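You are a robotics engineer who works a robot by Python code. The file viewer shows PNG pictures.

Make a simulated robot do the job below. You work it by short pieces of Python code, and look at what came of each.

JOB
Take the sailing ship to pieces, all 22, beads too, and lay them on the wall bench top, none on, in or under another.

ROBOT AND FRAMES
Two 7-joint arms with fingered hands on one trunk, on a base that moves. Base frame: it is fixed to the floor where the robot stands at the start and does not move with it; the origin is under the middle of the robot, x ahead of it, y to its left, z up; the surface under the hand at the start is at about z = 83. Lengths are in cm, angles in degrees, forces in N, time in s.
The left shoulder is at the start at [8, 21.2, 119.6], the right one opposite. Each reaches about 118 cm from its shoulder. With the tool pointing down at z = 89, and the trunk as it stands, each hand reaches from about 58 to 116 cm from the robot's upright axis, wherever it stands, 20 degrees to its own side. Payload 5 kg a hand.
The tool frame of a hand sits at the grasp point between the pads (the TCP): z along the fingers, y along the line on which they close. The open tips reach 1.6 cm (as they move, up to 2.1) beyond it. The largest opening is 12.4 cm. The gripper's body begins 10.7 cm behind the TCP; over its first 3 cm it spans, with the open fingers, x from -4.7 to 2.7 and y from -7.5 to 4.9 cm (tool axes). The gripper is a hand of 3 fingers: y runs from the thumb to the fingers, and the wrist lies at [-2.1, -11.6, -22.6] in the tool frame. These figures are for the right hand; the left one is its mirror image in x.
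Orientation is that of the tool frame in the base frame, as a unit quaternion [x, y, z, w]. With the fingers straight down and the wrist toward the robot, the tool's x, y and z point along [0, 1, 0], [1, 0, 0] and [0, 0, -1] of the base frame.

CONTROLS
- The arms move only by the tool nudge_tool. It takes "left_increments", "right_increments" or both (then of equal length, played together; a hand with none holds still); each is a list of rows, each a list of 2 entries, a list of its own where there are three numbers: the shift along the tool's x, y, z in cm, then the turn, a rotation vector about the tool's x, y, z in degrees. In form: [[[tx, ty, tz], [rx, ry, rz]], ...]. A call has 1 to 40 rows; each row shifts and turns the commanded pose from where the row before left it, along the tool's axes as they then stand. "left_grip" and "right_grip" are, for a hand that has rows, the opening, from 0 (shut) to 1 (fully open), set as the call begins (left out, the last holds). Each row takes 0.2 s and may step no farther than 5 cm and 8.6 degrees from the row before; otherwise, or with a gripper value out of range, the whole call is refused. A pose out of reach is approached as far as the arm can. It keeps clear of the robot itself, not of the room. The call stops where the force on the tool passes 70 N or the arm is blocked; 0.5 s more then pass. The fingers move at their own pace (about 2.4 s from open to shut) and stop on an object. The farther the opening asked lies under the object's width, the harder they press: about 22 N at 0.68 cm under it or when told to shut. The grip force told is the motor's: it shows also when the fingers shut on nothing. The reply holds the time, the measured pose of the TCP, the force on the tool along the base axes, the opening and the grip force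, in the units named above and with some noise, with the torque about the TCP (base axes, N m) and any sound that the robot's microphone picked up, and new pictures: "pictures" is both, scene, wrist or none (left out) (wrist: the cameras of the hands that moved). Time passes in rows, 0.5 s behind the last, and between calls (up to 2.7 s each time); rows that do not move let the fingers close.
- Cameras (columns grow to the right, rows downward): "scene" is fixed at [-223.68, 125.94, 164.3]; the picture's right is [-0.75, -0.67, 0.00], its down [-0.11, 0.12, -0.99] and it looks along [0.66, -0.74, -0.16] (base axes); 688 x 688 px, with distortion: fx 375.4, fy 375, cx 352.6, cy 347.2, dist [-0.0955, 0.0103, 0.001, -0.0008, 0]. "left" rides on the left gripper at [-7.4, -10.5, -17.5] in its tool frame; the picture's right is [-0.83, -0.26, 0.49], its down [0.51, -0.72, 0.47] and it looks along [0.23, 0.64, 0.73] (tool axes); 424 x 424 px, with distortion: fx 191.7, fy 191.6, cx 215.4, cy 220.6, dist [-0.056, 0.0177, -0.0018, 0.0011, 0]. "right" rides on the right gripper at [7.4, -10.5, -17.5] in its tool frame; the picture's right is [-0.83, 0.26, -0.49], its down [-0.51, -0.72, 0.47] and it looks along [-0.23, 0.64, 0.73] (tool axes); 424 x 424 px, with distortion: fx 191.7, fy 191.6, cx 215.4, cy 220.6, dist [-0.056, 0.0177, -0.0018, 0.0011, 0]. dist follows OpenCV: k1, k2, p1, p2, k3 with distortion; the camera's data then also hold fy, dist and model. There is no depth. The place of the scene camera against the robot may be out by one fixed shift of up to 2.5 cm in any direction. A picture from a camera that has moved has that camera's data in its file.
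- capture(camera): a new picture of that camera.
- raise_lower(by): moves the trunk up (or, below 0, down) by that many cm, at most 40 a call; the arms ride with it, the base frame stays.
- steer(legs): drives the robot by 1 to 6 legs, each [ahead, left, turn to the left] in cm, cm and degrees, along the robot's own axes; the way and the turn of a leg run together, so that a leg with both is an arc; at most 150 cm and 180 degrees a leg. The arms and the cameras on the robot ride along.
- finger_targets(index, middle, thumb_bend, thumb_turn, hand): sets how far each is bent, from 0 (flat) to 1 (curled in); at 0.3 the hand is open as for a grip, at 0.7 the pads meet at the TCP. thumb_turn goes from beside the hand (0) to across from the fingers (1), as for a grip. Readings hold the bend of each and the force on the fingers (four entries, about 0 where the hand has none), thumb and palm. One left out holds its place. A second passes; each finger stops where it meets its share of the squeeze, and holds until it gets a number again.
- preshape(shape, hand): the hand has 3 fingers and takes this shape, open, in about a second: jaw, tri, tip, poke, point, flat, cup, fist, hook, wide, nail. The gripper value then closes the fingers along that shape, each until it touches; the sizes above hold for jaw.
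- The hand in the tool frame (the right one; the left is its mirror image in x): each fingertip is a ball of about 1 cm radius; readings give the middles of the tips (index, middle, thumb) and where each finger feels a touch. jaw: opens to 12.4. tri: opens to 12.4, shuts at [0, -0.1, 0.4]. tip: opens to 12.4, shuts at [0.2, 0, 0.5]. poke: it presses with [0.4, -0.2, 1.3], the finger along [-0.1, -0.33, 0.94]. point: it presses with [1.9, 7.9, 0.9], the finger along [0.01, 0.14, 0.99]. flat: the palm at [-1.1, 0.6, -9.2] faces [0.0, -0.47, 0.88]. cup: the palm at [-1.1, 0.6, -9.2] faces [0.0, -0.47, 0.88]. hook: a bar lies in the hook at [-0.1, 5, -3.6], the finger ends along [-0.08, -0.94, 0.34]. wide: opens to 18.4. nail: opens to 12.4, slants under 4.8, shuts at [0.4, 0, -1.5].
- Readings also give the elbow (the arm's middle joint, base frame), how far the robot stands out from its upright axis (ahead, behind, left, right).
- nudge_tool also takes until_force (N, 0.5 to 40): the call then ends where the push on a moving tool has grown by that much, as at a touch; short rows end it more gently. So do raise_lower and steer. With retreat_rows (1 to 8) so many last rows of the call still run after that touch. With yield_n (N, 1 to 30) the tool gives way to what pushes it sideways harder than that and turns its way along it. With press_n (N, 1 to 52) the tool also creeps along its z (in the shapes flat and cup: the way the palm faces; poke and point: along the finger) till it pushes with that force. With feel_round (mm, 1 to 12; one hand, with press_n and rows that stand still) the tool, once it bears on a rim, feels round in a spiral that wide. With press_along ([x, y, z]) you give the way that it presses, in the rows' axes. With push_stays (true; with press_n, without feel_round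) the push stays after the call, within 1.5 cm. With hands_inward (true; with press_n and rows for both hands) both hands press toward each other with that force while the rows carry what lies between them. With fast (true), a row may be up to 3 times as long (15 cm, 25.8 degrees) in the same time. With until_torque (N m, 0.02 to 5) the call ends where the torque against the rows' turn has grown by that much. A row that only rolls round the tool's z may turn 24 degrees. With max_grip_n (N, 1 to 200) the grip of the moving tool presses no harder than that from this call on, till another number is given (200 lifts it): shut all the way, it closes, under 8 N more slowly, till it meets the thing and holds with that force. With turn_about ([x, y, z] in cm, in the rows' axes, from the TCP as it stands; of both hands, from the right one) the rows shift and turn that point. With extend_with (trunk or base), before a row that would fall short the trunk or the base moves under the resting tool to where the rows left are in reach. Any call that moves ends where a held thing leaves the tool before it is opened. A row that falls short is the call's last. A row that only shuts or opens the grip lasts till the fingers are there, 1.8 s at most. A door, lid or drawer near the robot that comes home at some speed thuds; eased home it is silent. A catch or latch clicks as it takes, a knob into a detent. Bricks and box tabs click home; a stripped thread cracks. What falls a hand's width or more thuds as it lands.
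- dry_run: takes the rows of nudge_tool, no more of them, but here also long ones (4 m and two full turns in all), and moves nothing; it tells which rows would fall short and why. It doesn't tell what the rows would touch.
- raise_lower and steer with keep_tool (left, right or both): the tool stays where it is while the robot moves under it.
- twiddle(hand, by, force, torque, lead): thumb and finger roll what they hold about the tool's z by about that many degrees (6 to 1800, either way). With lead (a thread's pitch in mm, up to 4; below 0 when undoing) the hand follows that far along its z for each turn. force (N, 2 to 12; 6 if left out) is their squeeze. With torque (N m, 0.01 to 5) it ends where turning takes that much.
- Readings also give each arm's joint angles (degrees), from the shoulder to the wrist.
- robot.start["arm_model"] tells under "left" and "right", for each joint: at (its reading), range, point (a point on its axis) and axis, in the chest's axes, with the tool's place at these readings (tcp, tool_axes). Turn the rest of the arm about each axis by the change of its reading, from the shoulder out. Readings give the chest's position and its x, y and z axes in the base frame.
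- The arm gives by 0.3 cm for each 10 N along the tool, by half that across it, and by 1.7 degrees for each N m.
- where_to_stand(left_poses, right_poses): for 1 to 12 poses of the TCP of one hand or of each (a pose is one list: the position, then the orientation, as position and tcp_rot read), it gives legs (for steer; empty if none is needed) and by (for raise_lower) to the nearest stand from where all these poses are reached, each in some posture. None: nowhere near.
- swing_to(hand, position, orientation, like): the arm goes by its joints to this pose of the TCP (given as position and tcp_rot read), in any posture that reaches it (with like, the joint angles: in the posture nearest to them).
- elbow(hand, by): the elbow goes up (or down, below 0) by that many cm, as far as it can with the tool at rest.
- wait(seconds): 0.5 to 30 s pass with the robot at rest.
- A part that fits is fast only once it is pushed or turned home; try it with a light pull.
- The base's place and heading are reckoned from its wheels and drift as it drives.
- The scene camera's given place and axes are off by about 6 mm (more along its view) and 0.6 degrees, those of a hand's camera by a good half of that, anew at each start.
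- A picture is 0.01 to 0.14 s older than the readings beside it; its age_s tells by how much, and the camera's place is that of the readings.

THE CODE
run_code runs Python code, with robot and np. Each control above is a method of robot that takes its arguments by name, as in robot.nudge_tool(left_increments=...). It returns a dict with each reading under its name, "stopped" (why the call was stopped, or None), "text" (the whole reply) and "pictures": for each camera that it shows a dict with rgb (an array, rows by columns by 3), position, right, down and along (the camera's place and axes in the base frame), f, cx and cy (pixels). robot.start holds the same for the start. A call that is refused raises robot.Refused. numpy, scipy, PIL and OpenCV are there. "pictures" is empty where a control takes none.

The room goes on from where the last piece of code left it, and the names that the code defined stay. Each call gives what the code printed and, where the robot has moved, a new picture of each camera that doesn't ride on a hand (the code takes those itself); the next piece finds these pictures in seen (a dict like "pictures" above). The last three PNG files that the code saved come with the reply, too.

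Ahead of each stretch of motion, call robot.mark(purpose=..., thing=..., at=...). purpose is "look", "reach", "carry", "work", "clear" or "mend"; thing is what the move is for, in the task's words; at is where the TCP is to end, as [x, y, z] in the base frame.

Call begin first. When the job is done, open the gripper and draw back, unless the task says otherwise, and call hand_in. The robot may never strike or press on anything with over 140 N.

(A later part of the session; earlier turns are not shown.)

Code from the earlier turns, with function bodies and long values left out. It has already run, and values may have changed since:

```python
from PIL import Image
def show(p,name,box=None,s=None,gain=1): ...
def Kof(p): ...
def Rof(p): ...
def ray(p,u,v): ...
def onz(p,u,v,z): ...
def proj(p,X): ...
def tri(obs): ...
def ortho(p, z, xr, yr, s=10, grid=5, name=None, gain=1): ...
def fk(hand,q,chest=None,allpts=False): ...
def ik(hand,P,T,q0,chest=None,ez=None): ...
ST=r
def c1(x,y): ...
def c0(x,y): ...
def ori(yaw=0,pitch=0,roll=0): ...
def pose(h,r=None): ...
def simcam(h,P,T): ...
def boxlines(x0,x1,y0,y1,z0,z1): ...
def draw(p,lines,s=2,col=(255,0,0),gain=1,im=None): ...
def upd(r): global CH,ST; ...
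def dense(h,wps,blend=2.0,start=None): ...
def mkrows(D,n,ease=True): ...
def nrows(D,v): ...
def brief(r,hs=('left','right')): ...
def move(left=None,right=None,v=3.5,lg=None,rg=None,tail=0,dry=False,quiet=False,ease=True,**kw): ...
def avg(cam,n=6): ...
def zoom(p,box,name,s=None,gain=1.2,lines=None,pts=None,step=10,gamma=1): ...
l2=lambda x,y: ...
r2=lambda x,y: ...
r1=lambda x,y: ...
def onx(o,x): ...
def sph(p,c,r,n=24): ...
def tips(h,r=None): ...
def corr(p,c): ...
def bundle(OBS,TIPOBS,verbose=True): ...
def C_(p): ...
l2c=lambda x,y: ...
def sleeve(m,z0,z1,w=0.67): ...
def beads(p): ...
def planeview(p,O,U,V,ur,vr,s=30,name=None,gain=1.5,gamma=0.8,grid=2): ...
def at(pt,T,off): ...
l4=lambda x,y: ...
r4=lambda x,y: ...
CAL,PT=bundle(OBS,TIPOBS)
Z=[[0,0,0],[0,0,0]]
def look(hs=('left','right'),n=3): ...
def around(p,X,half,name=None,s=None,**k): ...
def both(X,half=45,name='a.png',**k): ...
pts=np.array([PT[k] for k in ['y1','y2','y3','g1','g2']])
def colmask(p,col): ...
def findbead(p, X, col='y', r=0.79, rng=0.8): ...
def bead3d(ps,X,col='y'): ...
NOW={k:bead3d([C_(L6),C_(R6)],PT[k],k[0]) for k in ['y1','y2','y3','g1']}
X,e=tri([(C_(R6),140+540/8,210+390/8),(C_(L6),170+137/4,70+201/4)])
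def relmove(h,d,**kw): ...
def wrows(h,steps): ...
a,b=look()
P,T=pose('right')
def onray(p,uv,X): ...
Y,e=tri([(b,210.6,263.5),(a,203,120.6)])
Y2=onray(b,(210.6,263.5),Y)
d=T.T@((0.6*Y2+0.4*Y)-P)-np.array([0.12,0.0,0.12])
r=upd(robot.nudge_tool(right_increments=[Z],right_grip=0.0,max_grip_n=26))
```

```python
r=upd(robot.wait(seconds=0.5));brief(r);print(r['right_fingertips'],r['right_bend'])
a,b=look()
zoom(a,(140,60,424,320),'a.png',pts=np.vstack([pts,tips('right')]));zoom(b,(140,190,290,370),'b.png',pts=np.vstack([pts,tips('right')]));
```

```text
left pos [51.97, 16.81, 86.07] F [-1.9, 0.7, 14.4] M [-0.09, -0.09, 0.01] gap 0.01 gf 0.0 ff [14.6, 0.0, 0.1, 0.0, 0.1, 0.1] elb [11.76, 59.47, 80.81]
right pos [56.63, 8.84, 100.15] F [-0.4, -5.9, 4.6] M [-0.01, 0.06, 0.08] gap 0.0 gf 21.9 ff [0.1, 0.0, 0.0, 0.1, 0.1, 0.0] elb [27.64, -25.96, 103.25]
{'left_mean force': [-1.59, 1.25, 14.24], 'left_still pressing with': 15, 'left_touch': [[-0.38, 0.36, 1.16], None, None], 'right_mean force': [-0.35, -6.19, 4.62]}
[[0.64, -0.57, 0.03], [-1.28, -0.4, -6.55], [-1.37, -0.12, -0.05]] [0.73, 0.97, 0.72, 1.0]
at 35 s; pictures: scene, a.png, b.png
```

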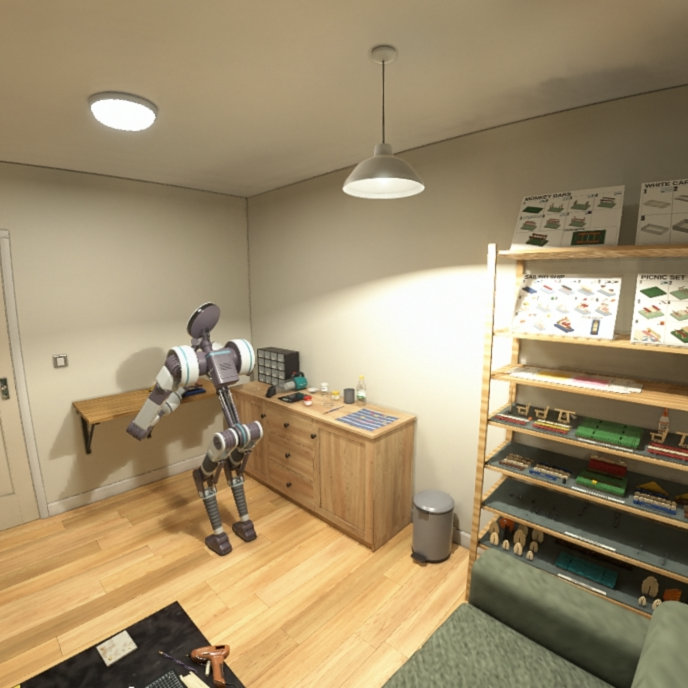

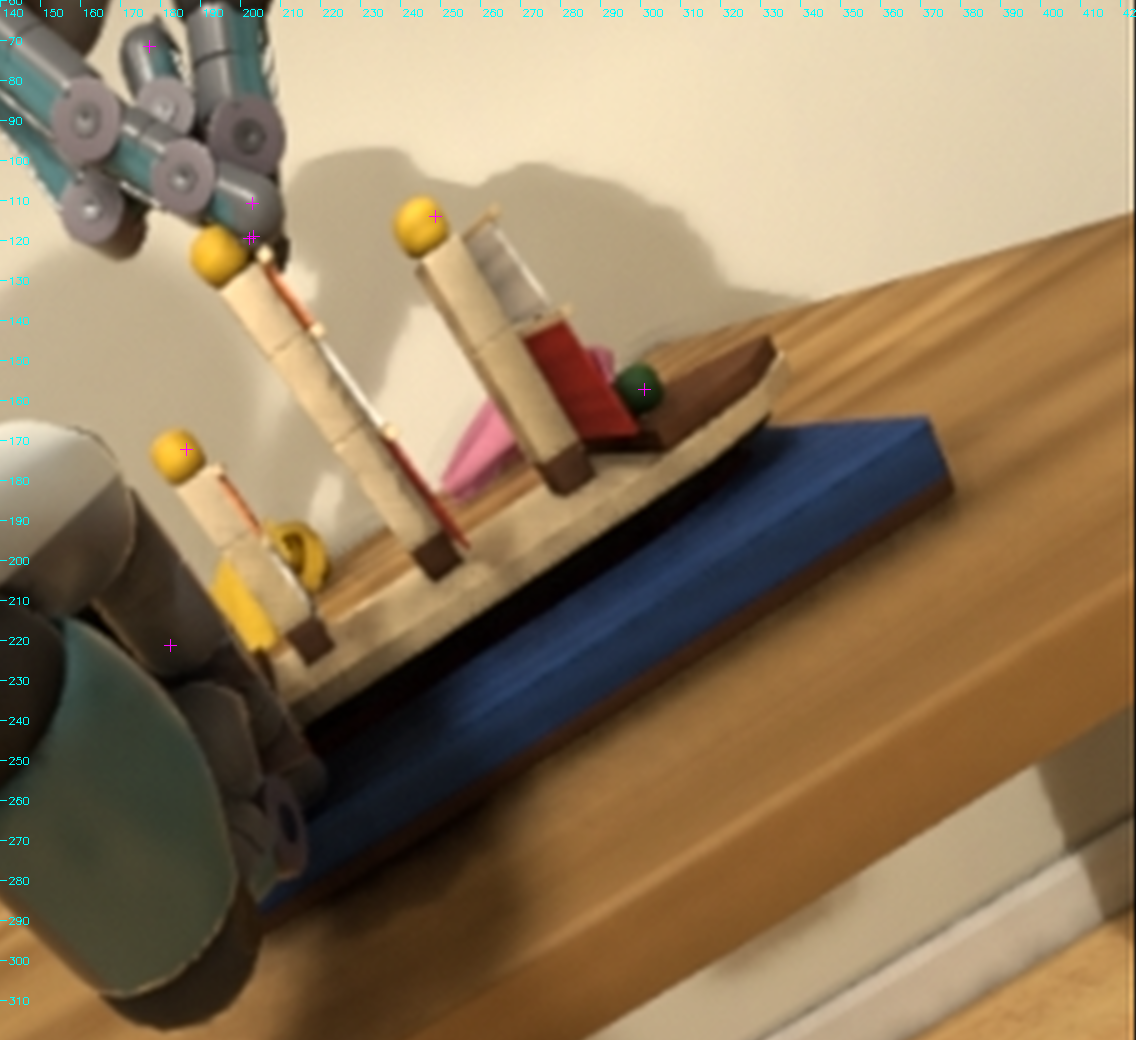

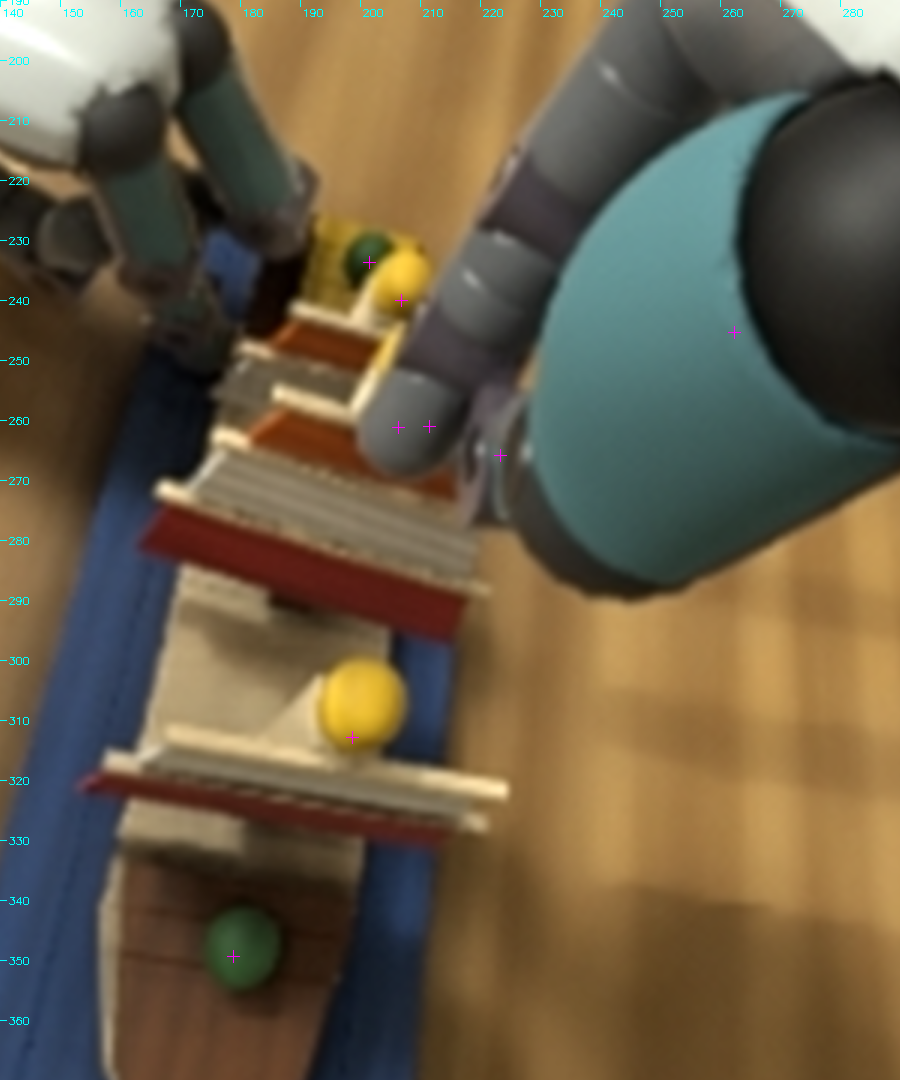

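```python
robot.mark(purpose="mend",thing="yellow bead of the main mast",at=[56.7,8.8,102.2])
r=upd(robot.nudge_tool(right_increments=wrows('right',[[0,-.2,.6],[0,0,.8],[0,0.1,.7]]),right_grip=0.25));brief(r)
r=upd(robot.preshape(shape='tri',hand='right'));print(r['right_fingertips'],r['right_bend']);brief(r)
a,b=look()
zoom(a,(120,20,424,320),'a.png',pts=np.vstack([pts,tips('right')]));zoom(b,(140,190,290,370),'b.png',pts=np.vstack([pts,tips('right')]));
```

```text
left pos [52.17, 16.87, 86.15] F [2.3, 1.1, 15.7] M [-0.03, -0.14, 0.02] gap 0.01 gf 0.1 ff [15.6, 0.0, 0.1, 0.0, 0.0, 0.1] elb [12.1, 59.61, 80.69]
right pos [56.59, 8.86, 102.02] F [0.3, 0.1, 0.7] M [-0.01, -0.01, 0.02] gap 3.12 gf 0.2 ff [0.1, 0.0, 0.1, 0.1, 0.0, 0.1] elb [27.94, -26.13, 104.16]
{'left_still pressing with': 15, 'left_touch': [[-0.42, 0.08, 1.01], None, None], "right joints allow a turn about the tool's z of": [220.0, -130.0], 'heard': 'thud'}
[[1.25, 6.91, 0.35], [-1.38, 6.54, 0.53], [0.04, -7.1, 0.13]] [0.32, 0.35, 0.34, 0.98]
left pos [52.18, 16.88, 86.15] F [2.9, -0.1, 15.8] M [-0.1, -0.1, 0.05] gap 0.01 gf 0.0 ff [15.9, 0.1, 0.0, 0.0, 0.1, 0.0] elb [12.1, 59.61, 80.69]
right pos [56.59, 8.87, 102.01] F [0.6, -0.5, -0.3] M [0.02, -0.01, 0.0] gap 11.3 gf 0.1 ff [0.1, 0.0, 0.1, 0.0, 0.0, 0.1] elb [27.94, -26.13, 104.16]
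{'left_still pressing with': 15, 'left_touch': [[-0.34, 0.12, 0.9], None, None]}
at 37 s; pictures: scene, a.png, b.png
```

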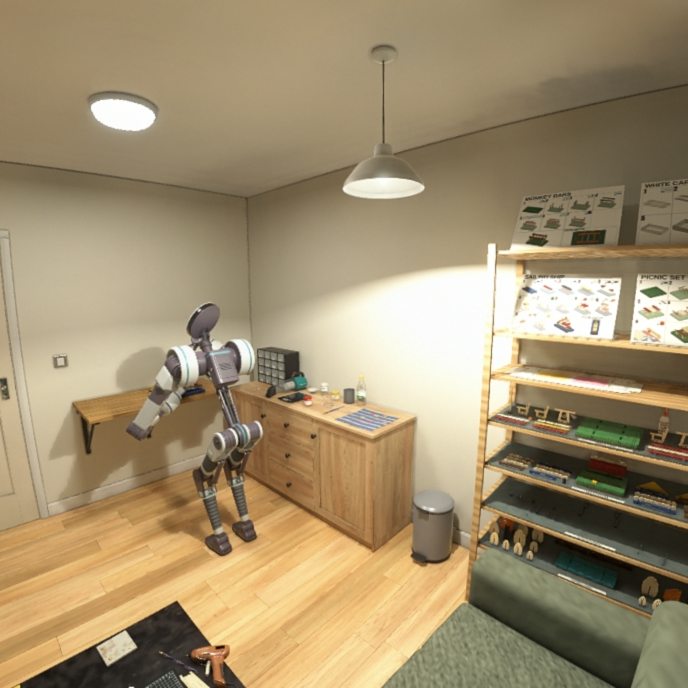

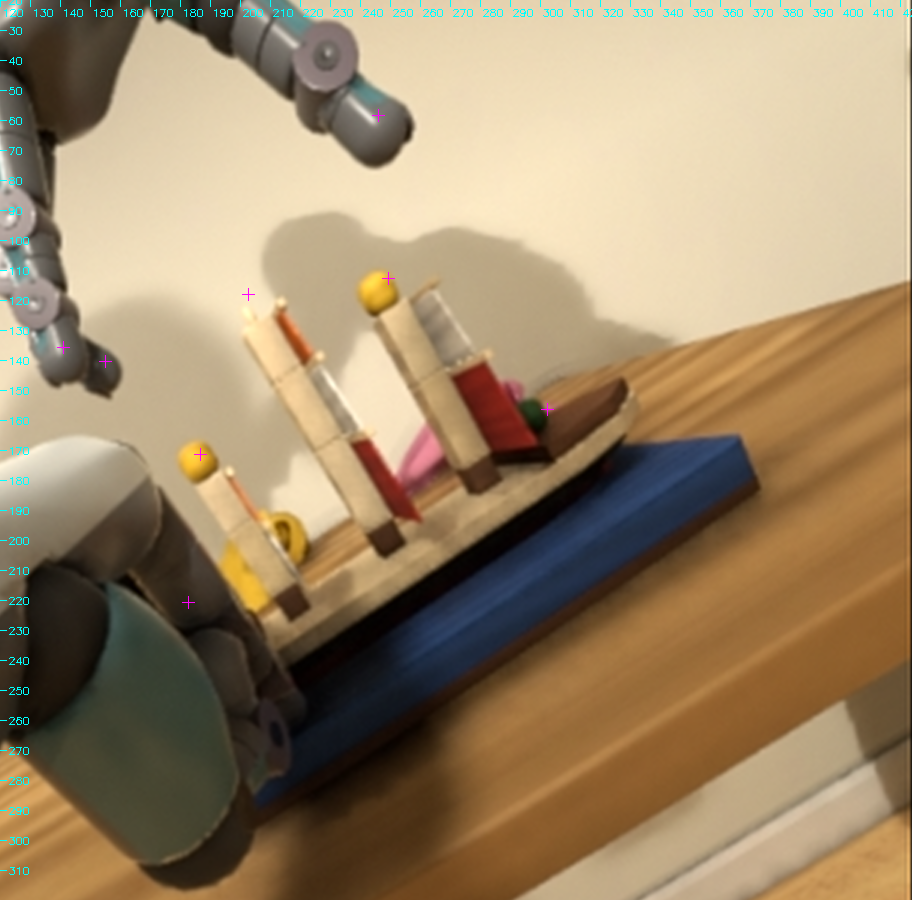

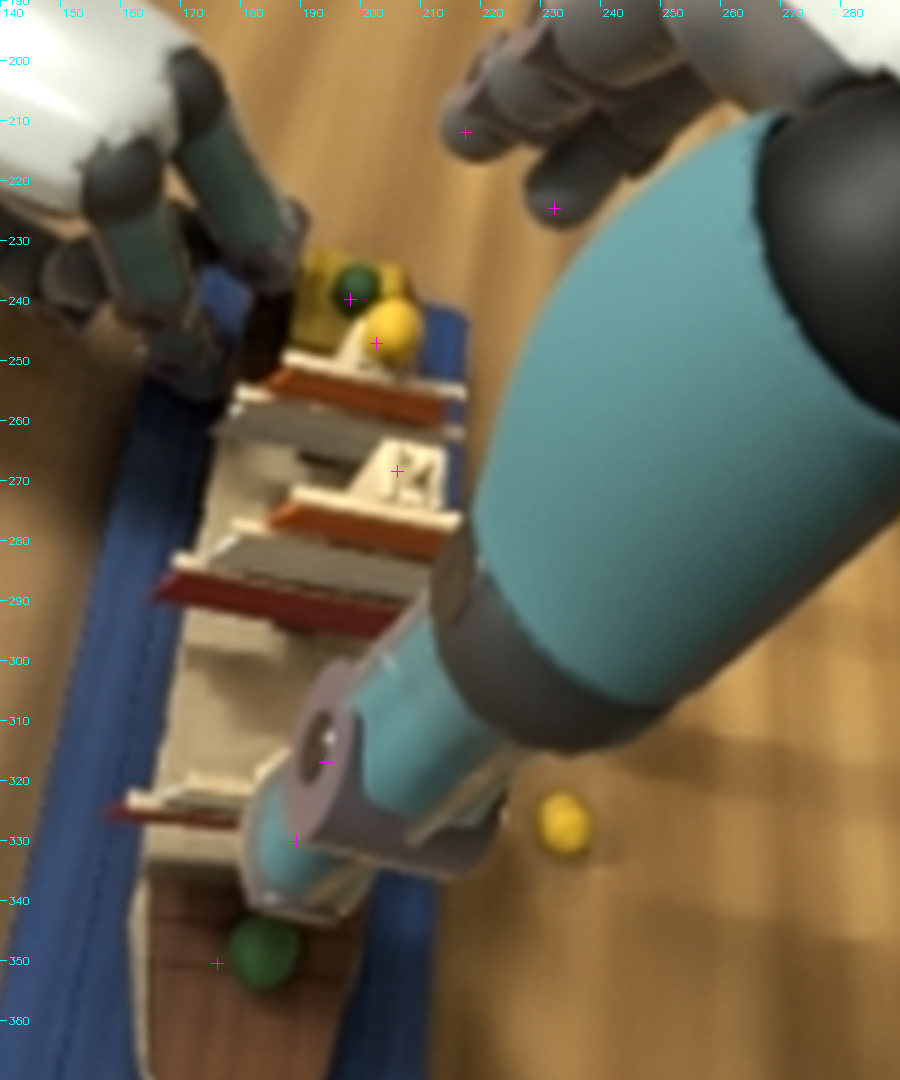

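```python
uv,s=findbead(b,onz(b,234,327,84.2));print(uv,s,onz(b,*uv,84.2))
l=lambda x,y:(a,120+x/3,20+y/3); rr=lambda x,y:(b,140+x/6,190+y/6)
for k,o in dict(y3=[l(197,461),rr(393,331)],g1=[l(528,414),rr(263,952)],top2=[l(248,310),rr(416,460)]).items(): print(k,tri(o))
print('y1',onz(a,*l(378,292)[1:],97.25),onx(l(378,292),57.3),'g2',onz(b,*rr(357,287)[1:],91.0))
zoom(b,(0,0,424,424),'a.png',step=50);
```

```text
[232.9  325.79] 1.24706595121468 [67.12  5.96 84.2 ]
y3 (array([57.02, 14.18, 95.63]), [array([-0.8,  0. ]), array([-0.1,  0.7])])
g1 (array([57.65,  1.02, 89.5 ]), [array([-0.1,  0. ]), array([-0.1,  0.1])])
top2 (array([57.04,  9.2 , 99.33]), [array([-1. ,  0.1]), array([-0.3,  0.9])])
y1 [58.34  3.88 97.25] [57.3   4.24 97.13] g2 [56.76 18.21 91.  ]
at 37 s; pictures: a.png
```

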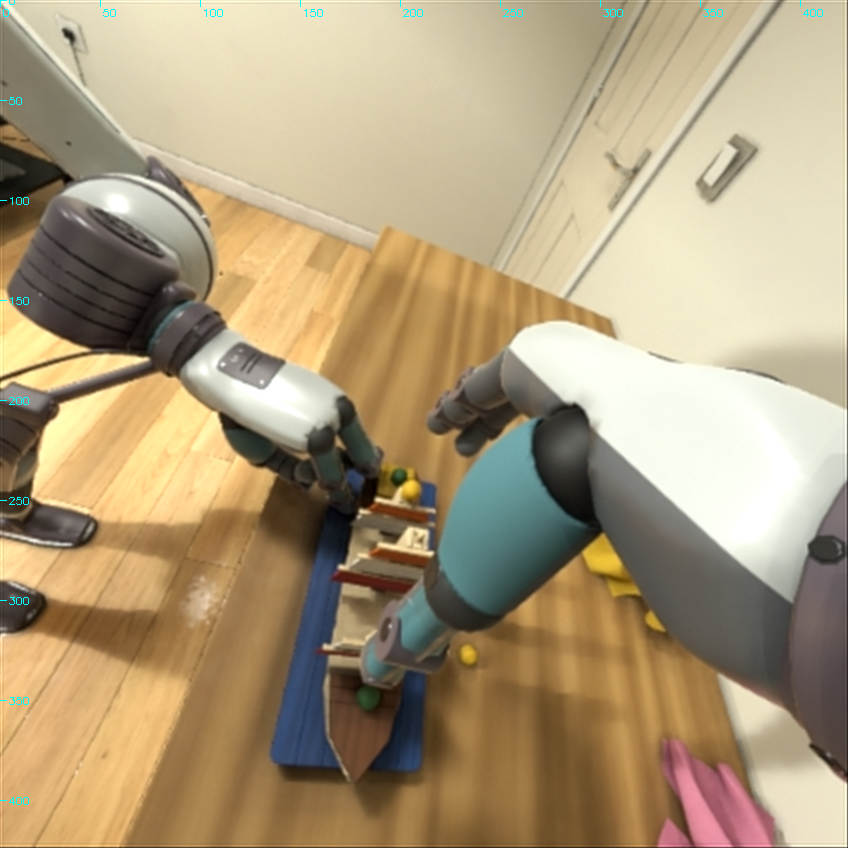

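```python
Y1=np.array([57.45,4.15,97.25]);TB=ori(15,0,0)
RW=[([57.3,6.5,103],ori(50,0,5)),at(Y1+[0,0,2.8],TB,[0,0,0.3])]
r=move(right=RW,dry=True)
if 'every row is in reach' in r['text']:
    robot.mark(purpose="reach",thing="yellow bead of the fore mast",at=[57.45,4.15,97.5])
    move(right=RW,rg=0.17,v=3.2,tail=0);print(ST['right_fingertips'],ST['right_bend'])
    both(Y1+[0,0,1.5],pts=np.vstack([Y1,tips('right')]),half=50);
```

```text
12 every row is in reach
right fingertips at the last pose, as now bent (base frame): [[64.1, 7.2, 99.8], [64.7, 4.8, 99.7], [50.4, 2.3, 100.1]]
right pos [57.56, 4.23, 100.31] F [0.3, -0.1, 0.2] M [0.0, -0.03, -0.02] gap 2.05 gf 0.1 ff [0.0, 0.0, 0.0, 0.1, 0.0, 0.1] elb [22.47, -32.48, 103.98]
{'left_still pressing with': 15, 'left_touch': [[-0.36, 0.07, 1.01], None, None], "right joints allow a turn about the tool's z of": [130.0, -200.0]}
[[1.18, 1.96, 0.49], [-1.28, 1.98, 0.48], [0.03, -2.08, 0.35]] [0.63, 0.63, 0.64, 1.0]
at 40 s; pictures: scene, a.png
```

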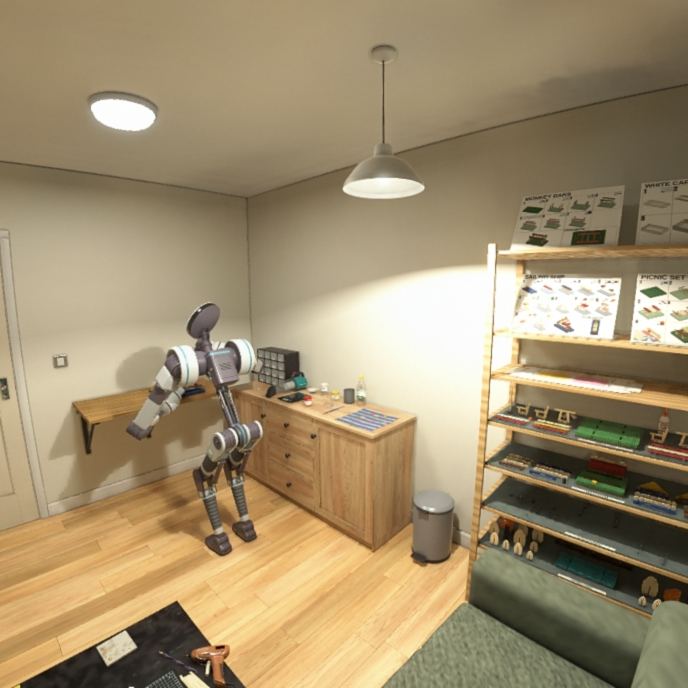

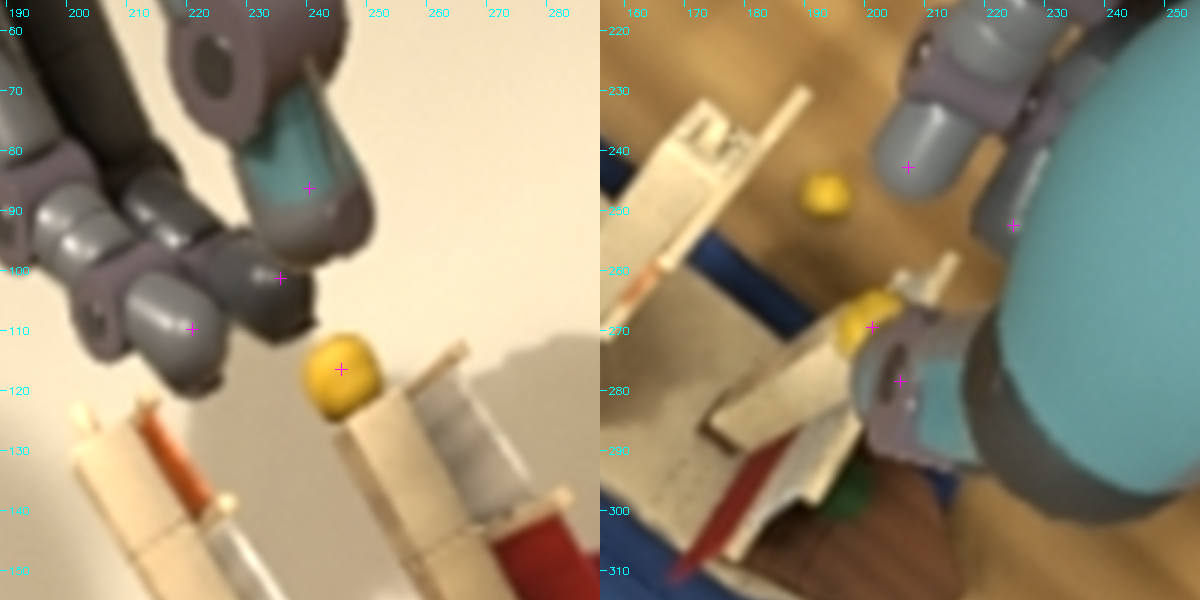

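```python
r=upd(robot.preshape(shape='tip',hand='right'))
a,b=look()
around(a,Y1,30,'a.png',s=10,pts=[Y1]);around(b,Y1,30,'b.png',s=10,pts=[Y1]);
Y=bead3d([a,b],Y1);brief(r)
```

```text
bead [57.58  4.08 97.2 ] shift [ 0.13 -0.07 -0.05] [array([ 0.4, -0.3]), array([-0.3, -0.4])] [np.float64(1.87), np.float64(1.87)]
left pos [52.19, 16.88, 86.18] F [1.2, 0.9, 13.1] M [-0.1, -0.1, 0.01] gap 0.01 gf 0.1 ff [14.0, 0.0, 0.1, 0.0, 0.0, 0.0] elb [11.87, 59.57, 80.99]
right pos [57.56, 4.23, 100.31] F [0.2, 0.3, -0.8] M [-0.01, -0.01, 0.03] gap 11.76 gf 0.1 ff [0.0, 0.1, 0.1, 0.0, 0.1, 0.0] elb [22.47, -32.48, 103.98]
{'left_still pressing with': 15, 'left_touch': [[-0.41, 0.11, 1.01], None, None]}
at 44 s; pictures: scene, a.png, b.png
```

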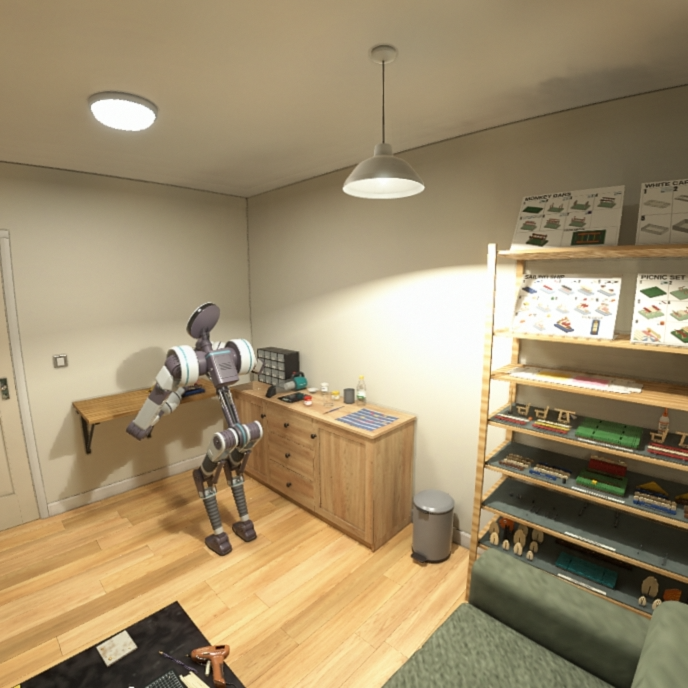

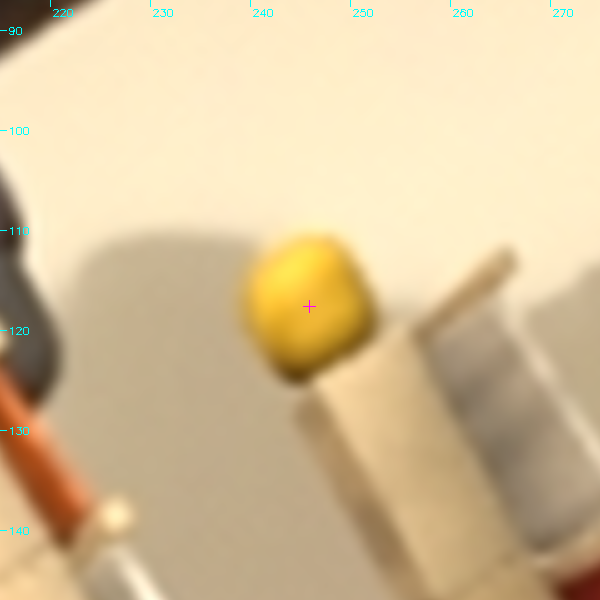

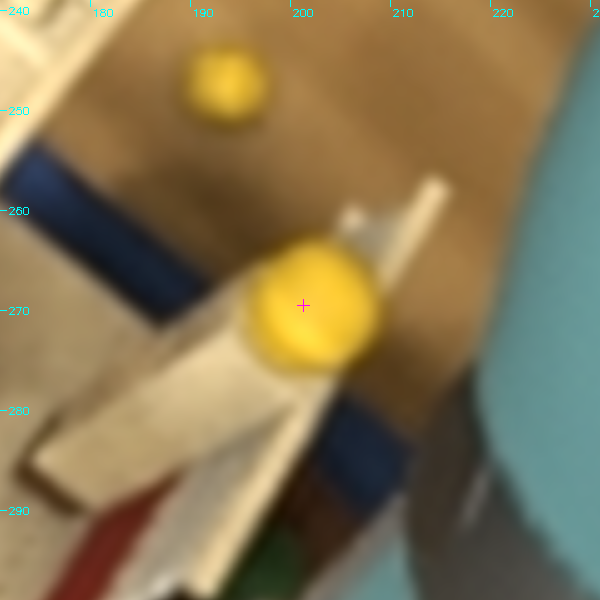

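```python
Y1=np.array([57.55,4.1,97.2]);PINB=np.array([0.14,-0.05,0.15])
robot.mark(purpose="reach",thing="yellow bead of the fore mast",at=list(map(float,at(Y1,TB,PINB)[0])))
r=move(right=[at(Y1,TB,PINB)],rg=0.2,v=0.45,tail=1);print(r['right_fingertips'])
a,b=look()
Image.fromarray(np.hstack([around(q,Y1,30,s=10,pts=np.vstack([Y1,tips('right')])) for q in (a,b)])).save('a.png')
P,T=pose('right');Y=bead3d([a,b],Y1);print(T.T@(Y-P))
```

```text
right pos [57.66, 3.94, 97.44] F [-0.9, 1.4, 4.1] M [-0.03, 0.02, 0.0] gap 1.98 gf 1.0 ff [1.4, 0.0, 0.0, 0.0, 6.4, 0.1] elb [21.63, -33.08, 102.87]
{'left_still pressing with': 15, 'left_touch': [[-0.39, -0.06, 1.02], None, None], 'right_touch': [[0.26, 0.78, 0.16], None, [-0.13, -1.0, 0.58]], "right joints allow a turn about the tool's z of": [130.0, -200.0]}
[[0.42, 1.27, 0.3], [-1.13, -0.39, -6.54], [0.11, -1.12, 0.14]]
bead [57.46  4.28 97.04] shift [-0.09  0.18 -0.16] [array([ 5.1, -4.1]), array([-4. , -5.7])] [np.float64(0.16), np.float64(1.23)]
[ 0.38 -0.11  0.4 ]
at 48 s; pictures: scene, a.png
```

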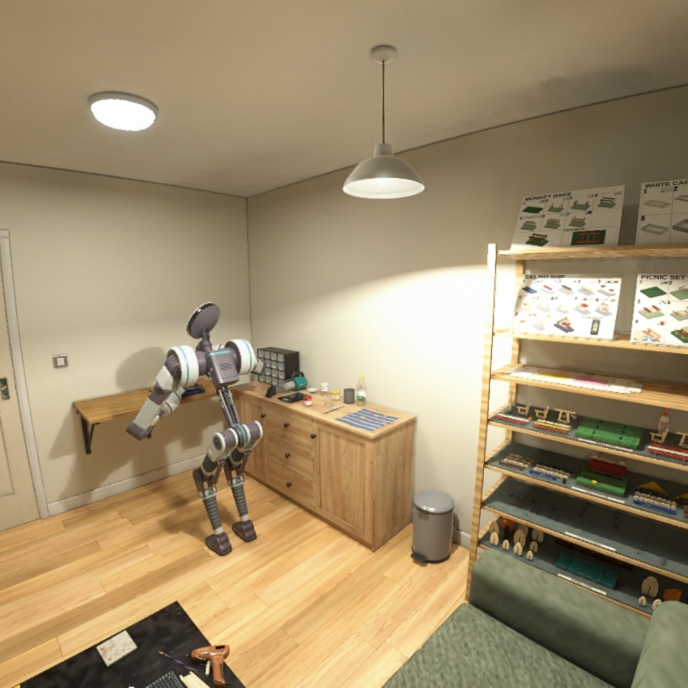

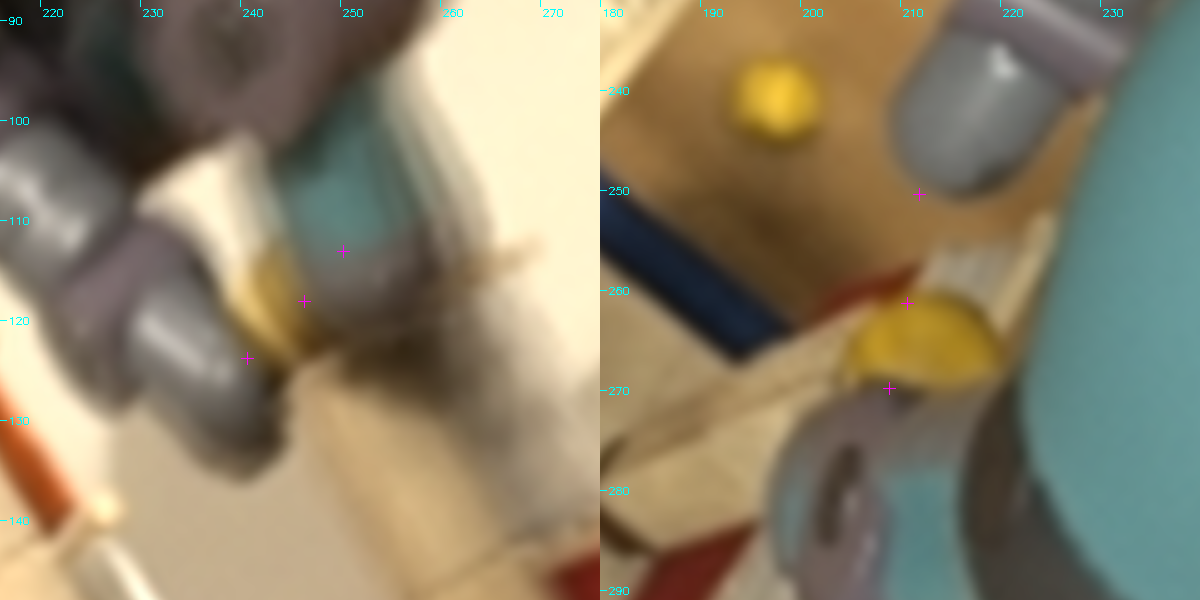

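```python
r=upd(robot.wait(seconds=0.5));brief(r);print(r['right_fingertips'])
a,b=look()
Image.fromarray(np.hstack([around(q,Y1,30,s=10,pts=np.vstack([Y1,tips('right')])) for q in (a,b)])).save('a.png')
P,T=pose('right');print(T.T@(Y1-P))
```

```text
left pos [52.14, 16.89, 86.19] F [2.8, -0.3, 14.5] M [-0.09, -0.08, 0.0] gap 0.01 gf 0.1 ff [14.2, 0.1, 0.0, 0.0, 0.0, 0.0] elb [11.87, 59.57, 80.99]
right pos [57.67, 3.93, 97.47] F [-1.0, -0.3, 4.0] M [-0.04, 0.12, 0.02] gap 2.65 gf 0.0 ff [0.0, 0.0, 0.0, 0.0, 4.3, 0.1] elb [21.79, -33.01, 102.82]
{'left_mean force': [2.6, -0.18, 14.0], 'left_still pressing with': 15, 'left_touch': [[-0.33, 0.01, 1.06], None, None], 'right_mean force': [-0.63, -0.02, 3.93], 'right_touch': [None, None, [-0.35, -2.74, 1.25]]}
[[0.17, 2.35, 0.49], [-1.24, -0.33, -5.73], [-0.04, -2.43, 0.38]]
[ 0.2  -0.07  0.27]
at 48 s; pictures: scene, a.png
```

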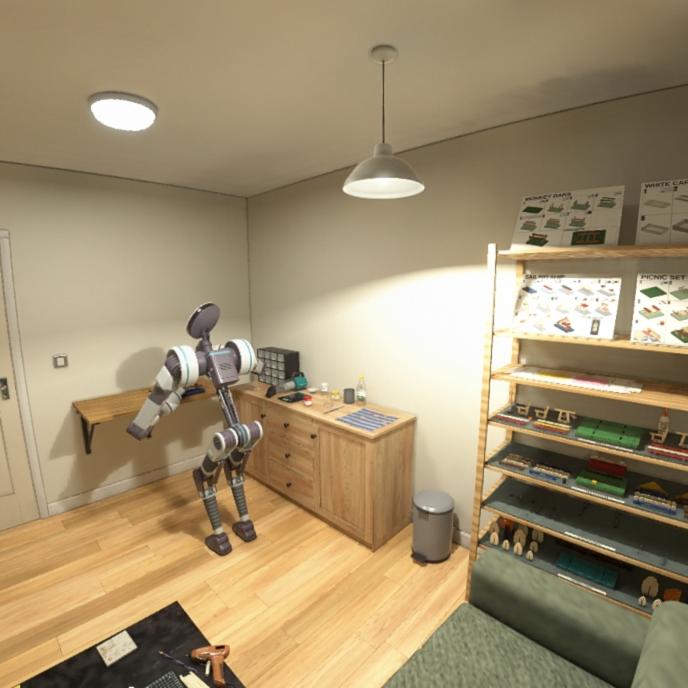

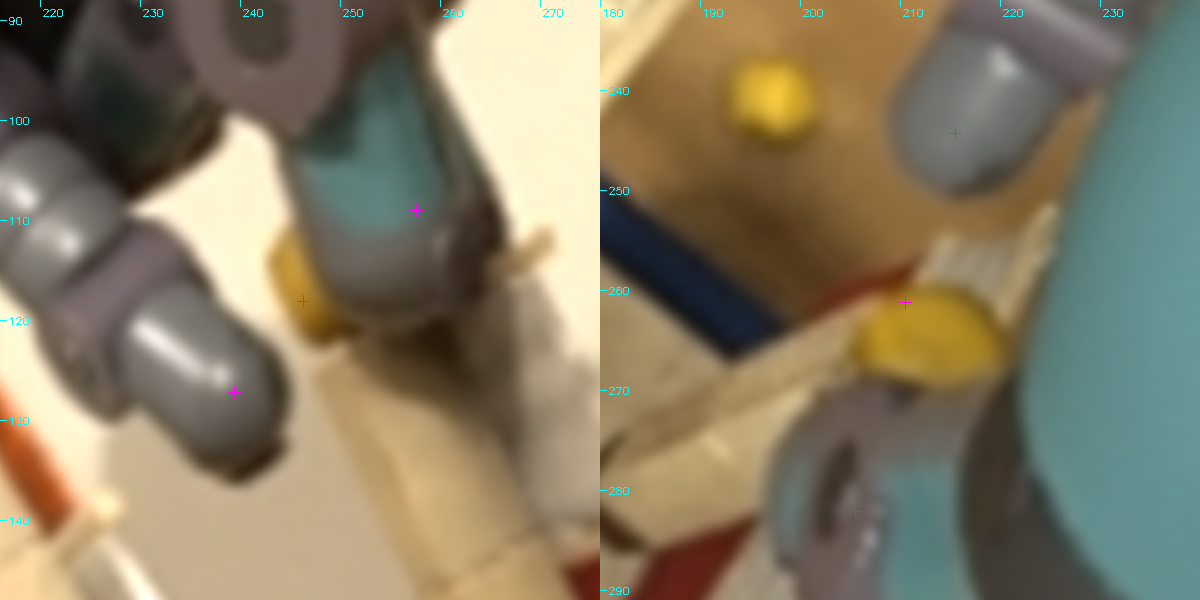

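```python
TB=ori(-2,0,0);PINB=np.array([0.14,-0.05,0.28])
robot.mark(purpose="mend",thing="yellow bead of the fore mast",at=list(map(float,at(Y1,TB,PINB)[0])))
r=move(right=[at(Y1,TB,PINB)],v=3);print(r['right_fingertips'])
a,b=look()
Image.fromarray(np.hstack([around(q,Y1,30,s=10,pts=np.vstack([Y1,tips('right')])) for q in (a,b)])).save('a.png')
P,T=pose('right');print(T.T@(Y1-P))
```

```text
STOPPED: stopped in row 1 (right hand): the held thing left the tool; the commanded pose is now the measured one
right pos [57.76, 3.93, 97.51] F [-0.3, -0.3, 2.6] M [-0.07, 0.06, 0.0] gap 2.59 gf 0.0 ff [0.0, 0.0, 0.0, 0.0, 2.5, 0.1] elb [22.15, -32.81, 103.04]
{'left_still pressing with': 15, 'left_touch': [[-0.42, 0.04, 1.0], None, None], 'right_touch': [None, None, [-0.45, -2.51, 1.3]], "right joints allow a turn about the tool's z of": [130.0, -200.0], 'stopped in row 1 (right hand)': 'the held thing left the tool; the commanded pose is now the measured one'}
[[0.17, 2.35, 0.49], [-1.24, -0.33, -5.73], [-0.05, -2.27, 0.42]]
[ 0.22 -0.16  0.31]
at 49 s; pictures: scene, a.png
```

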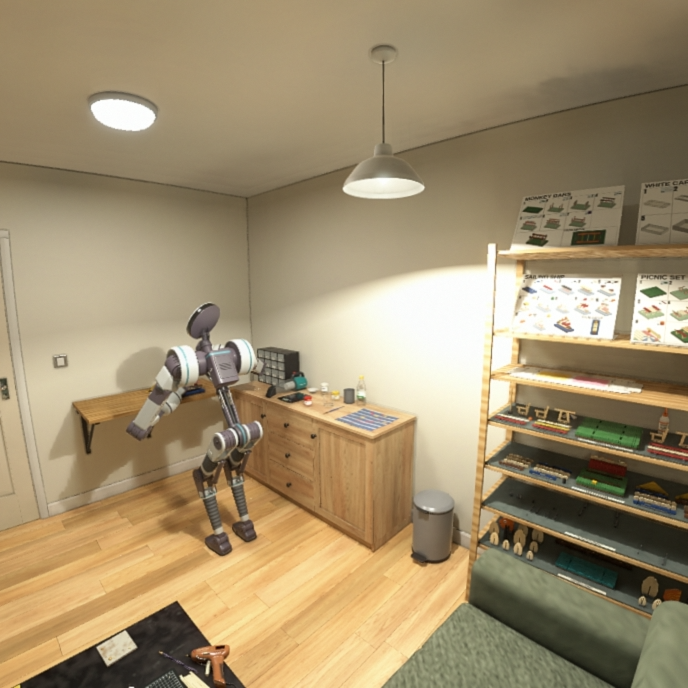

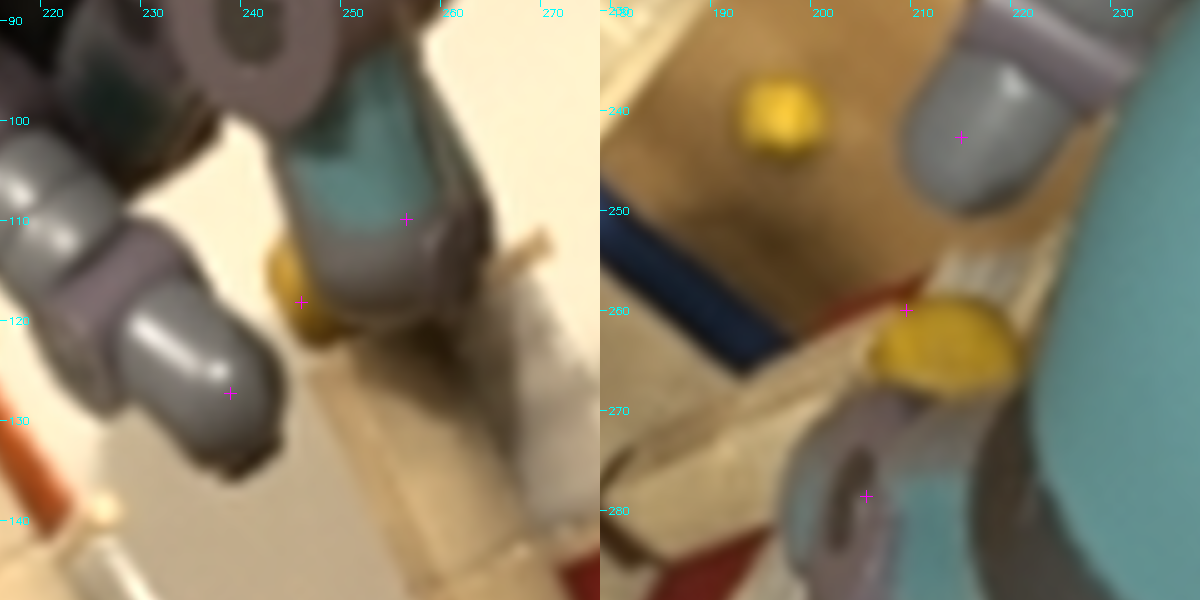

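```python
r=move(right=[at(Y1,TB,PINB)],v=3);print(r['right_fingertips'])
a,b=look()
Image.fromarray(np.hstack([around(q,Y1,30,s=10,pts=np.vstack([Y1,tips('right')])) for q in (a,b)])).save('a.png')
P,T=pose('right');print(T.T@(Y1-P))
```

```text
right pos [57.52, 4.05, 97.37] F [0.3, -0.7, 0.1] M [-0.01, -0.01, 0.03] gap 2.41 gf 0.0 ff [0.8, 0.0, 0.1, 0.0, 0.9, 0.0] elb [22.9, -31.33, 101.98]
{'left_still pressing with': 15, 'left_touch': [[-0.41, 0.09, 1.02], None, None], 'right_touch': [[0.03, 0.77, 0.34], None, [-0.03, -0.78, 0.23]], "right joints allow a turn about the tool's z of": [110.0, -220.0]}
[[0.21, 1.49, 0.33], [-1.41, -0.4, -6.12], [0.12, -1.52, 0.05]]
[0.05 0.03 0.17]
at 51 s; pictures: scene, a.png
```

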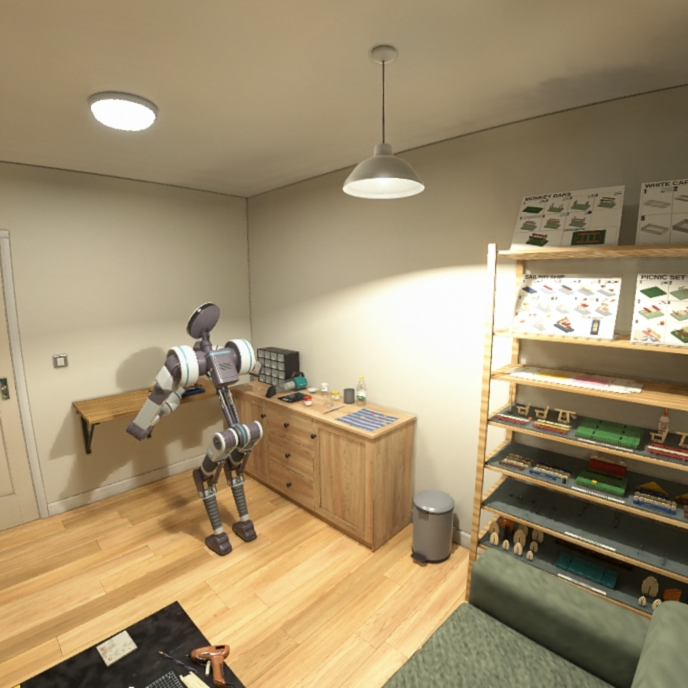

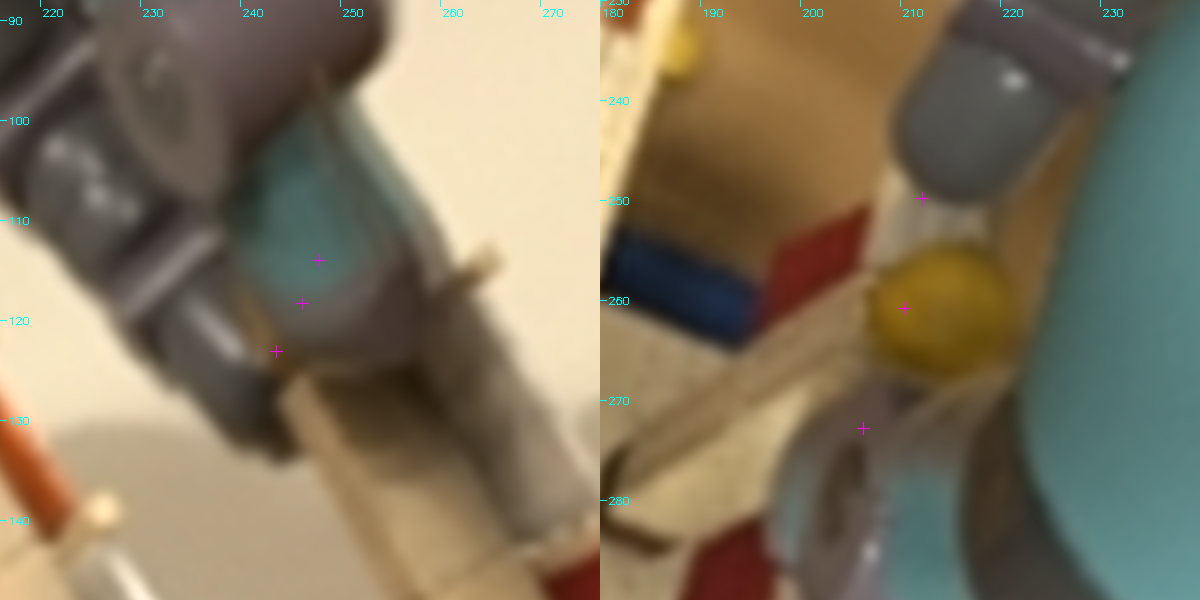

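```python
def intool(p,uv,h='right',axis=1,val=0.0):
    P,T=pose(h);o=T.T@(p['position']-P);d=T.T@ray(p,*uv);return o+d*(val-o[axis])/d[axis]
uv,s=findbead(b,Y1);print(uv,s,intool(b,uv),intool(b,(214,261)))
bt=0.5*intool(b,(214,261))+0.5*np.array([-0.18,0,0.37])
d=bt-np.array([0.13,0,0.2]);d[1]=0;print(d)
r=relmove('right',d);brief(r,['right'])
r=upd(robot.nudge_tool(right_increments=[Z],right_grip=0.0,max_grip_n=12));brief(r);print(r['right_fingertips'])
both(Y1,half=30);
```

```text
[214.25 261.47] 1.529579839790511 [-0.28  0.   -0.15] [-0.21  0.   -0.21]
[-0.32  0.   -0.12]
right pos [57.51, 3.71, 97.58] F [0.0, -0.1, 0.7] M [0.05, -0.02, 0.01] gap 2.35 gf 0.1 ff [0.1, 0.0, 0.0, 0.0, 0.2, 0.0] elb [22.75, -31.47, 102.3]
{'left_still pressing with': 15, 'left_touch': [[-0.42, 0.01, 0.91], None, None], "right joints allow a turn about the tool's z of": [110.0, -220.0]}
left pos [52.14, 16.92, 86.23] F [2.8, 1.4, 14.6] M [-0.06, -0.05, 0.03] gap 0.01 gf 0.0 ff [14.3, 0.1, 0.0, 0.0, 0.0, 0.0] elb [11.78, 59.56, 81.2]
right pos [57.52, 3.74, 97.59] F [0.2, -0.5, 0.8] M [0.0, -0.01, 0.01] gap 0.63 gf 3.8 ff [1.8, 0.0, 0.1, 0.1, 1.9, 0.1] elb [22.75, -31.47, 102.3]
{'left_mean force': [2.88, 0.98, 15.22], 'left_still pressing with': 15, 'left_touch': [[-0.34, 0.04, 1.02], None, None], 'right_mean force': [0.0, 0.24, -0.48], 'right_touch': [[0.01, 0.67, 0.61], None, [-0.21, -0.8, 0.44]], "right joints allow a turn about the tool's z of": [110.0, -220.0]}
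[[0.3, 1.56, 0.6], [-1.3, -0.47, -5.71], [-0.02, -1.7, 0.39]]
at 52 s; pictures: scene, a.png
```

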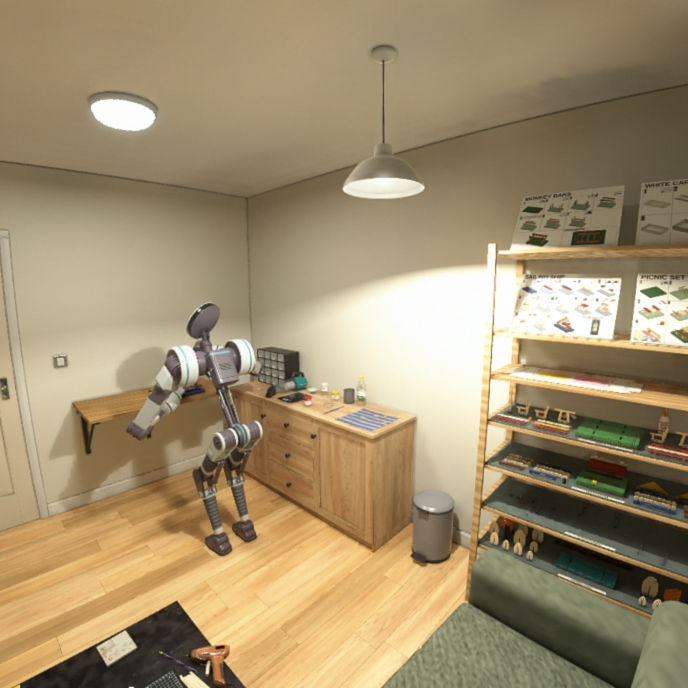

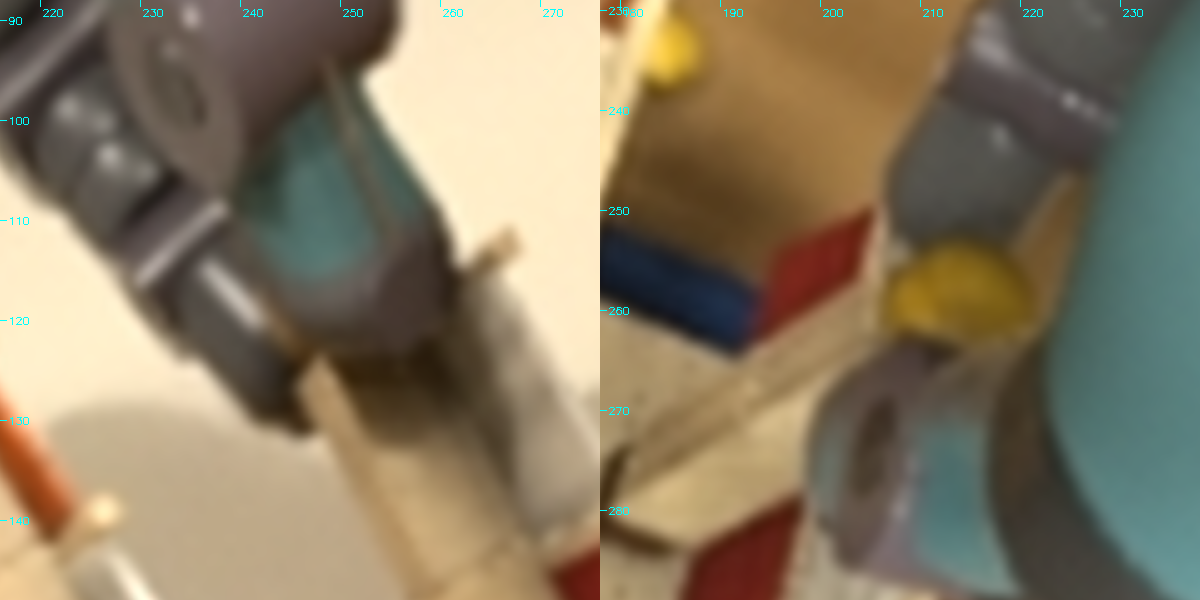

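```python
r=upd(robot.wait(seconds=0.5));brief(r);print(r['right_fingertips'])
a,b=both(Y1,half=30,pts=np.vstack([Y1,tips('right')]));zoom(a,(170,70,424,320),'b.png');
```

```text
left pos [52.14, 16.94, 86.23] F [2.1, 0.6, 13.1] M [-0.04, -0.1, 0.01] gap 0.01 gf 0.0 ff [13.3, 0.1, 0.0, 0.1, 0.0, 0.0] elb [12.09, 59.56, 81.13]
right pos [57.54, 3.82, 97.65] F [0.7, 4.3, -0.2] M [-0.01, -0.04, -0.01] gap 0.93 gf 9.0 ff [5.8, 0.0, 0.0, 0.1, 5.3, 0.1] elb [22.89, -31.29, 101.86]
{'left_mean force': [2.06, 0.99, 14.01], 'left_still pressing with': 15, 'left_touch': [[-0.42, 0.05, 0.98], None, None], 'right_mean force': [0.29, 0.66, -0.03], 'right_touch': [[0.13, 0.59, 0.44], None, [-0.26, -0.67, 0.1]]}
[[0.41, 0.71, 0.41], [-1.26, -0.46, -6.2], [0.03, -1.23, 0.23]]
at 53 s; pictures: scene, a.png, b.png
```

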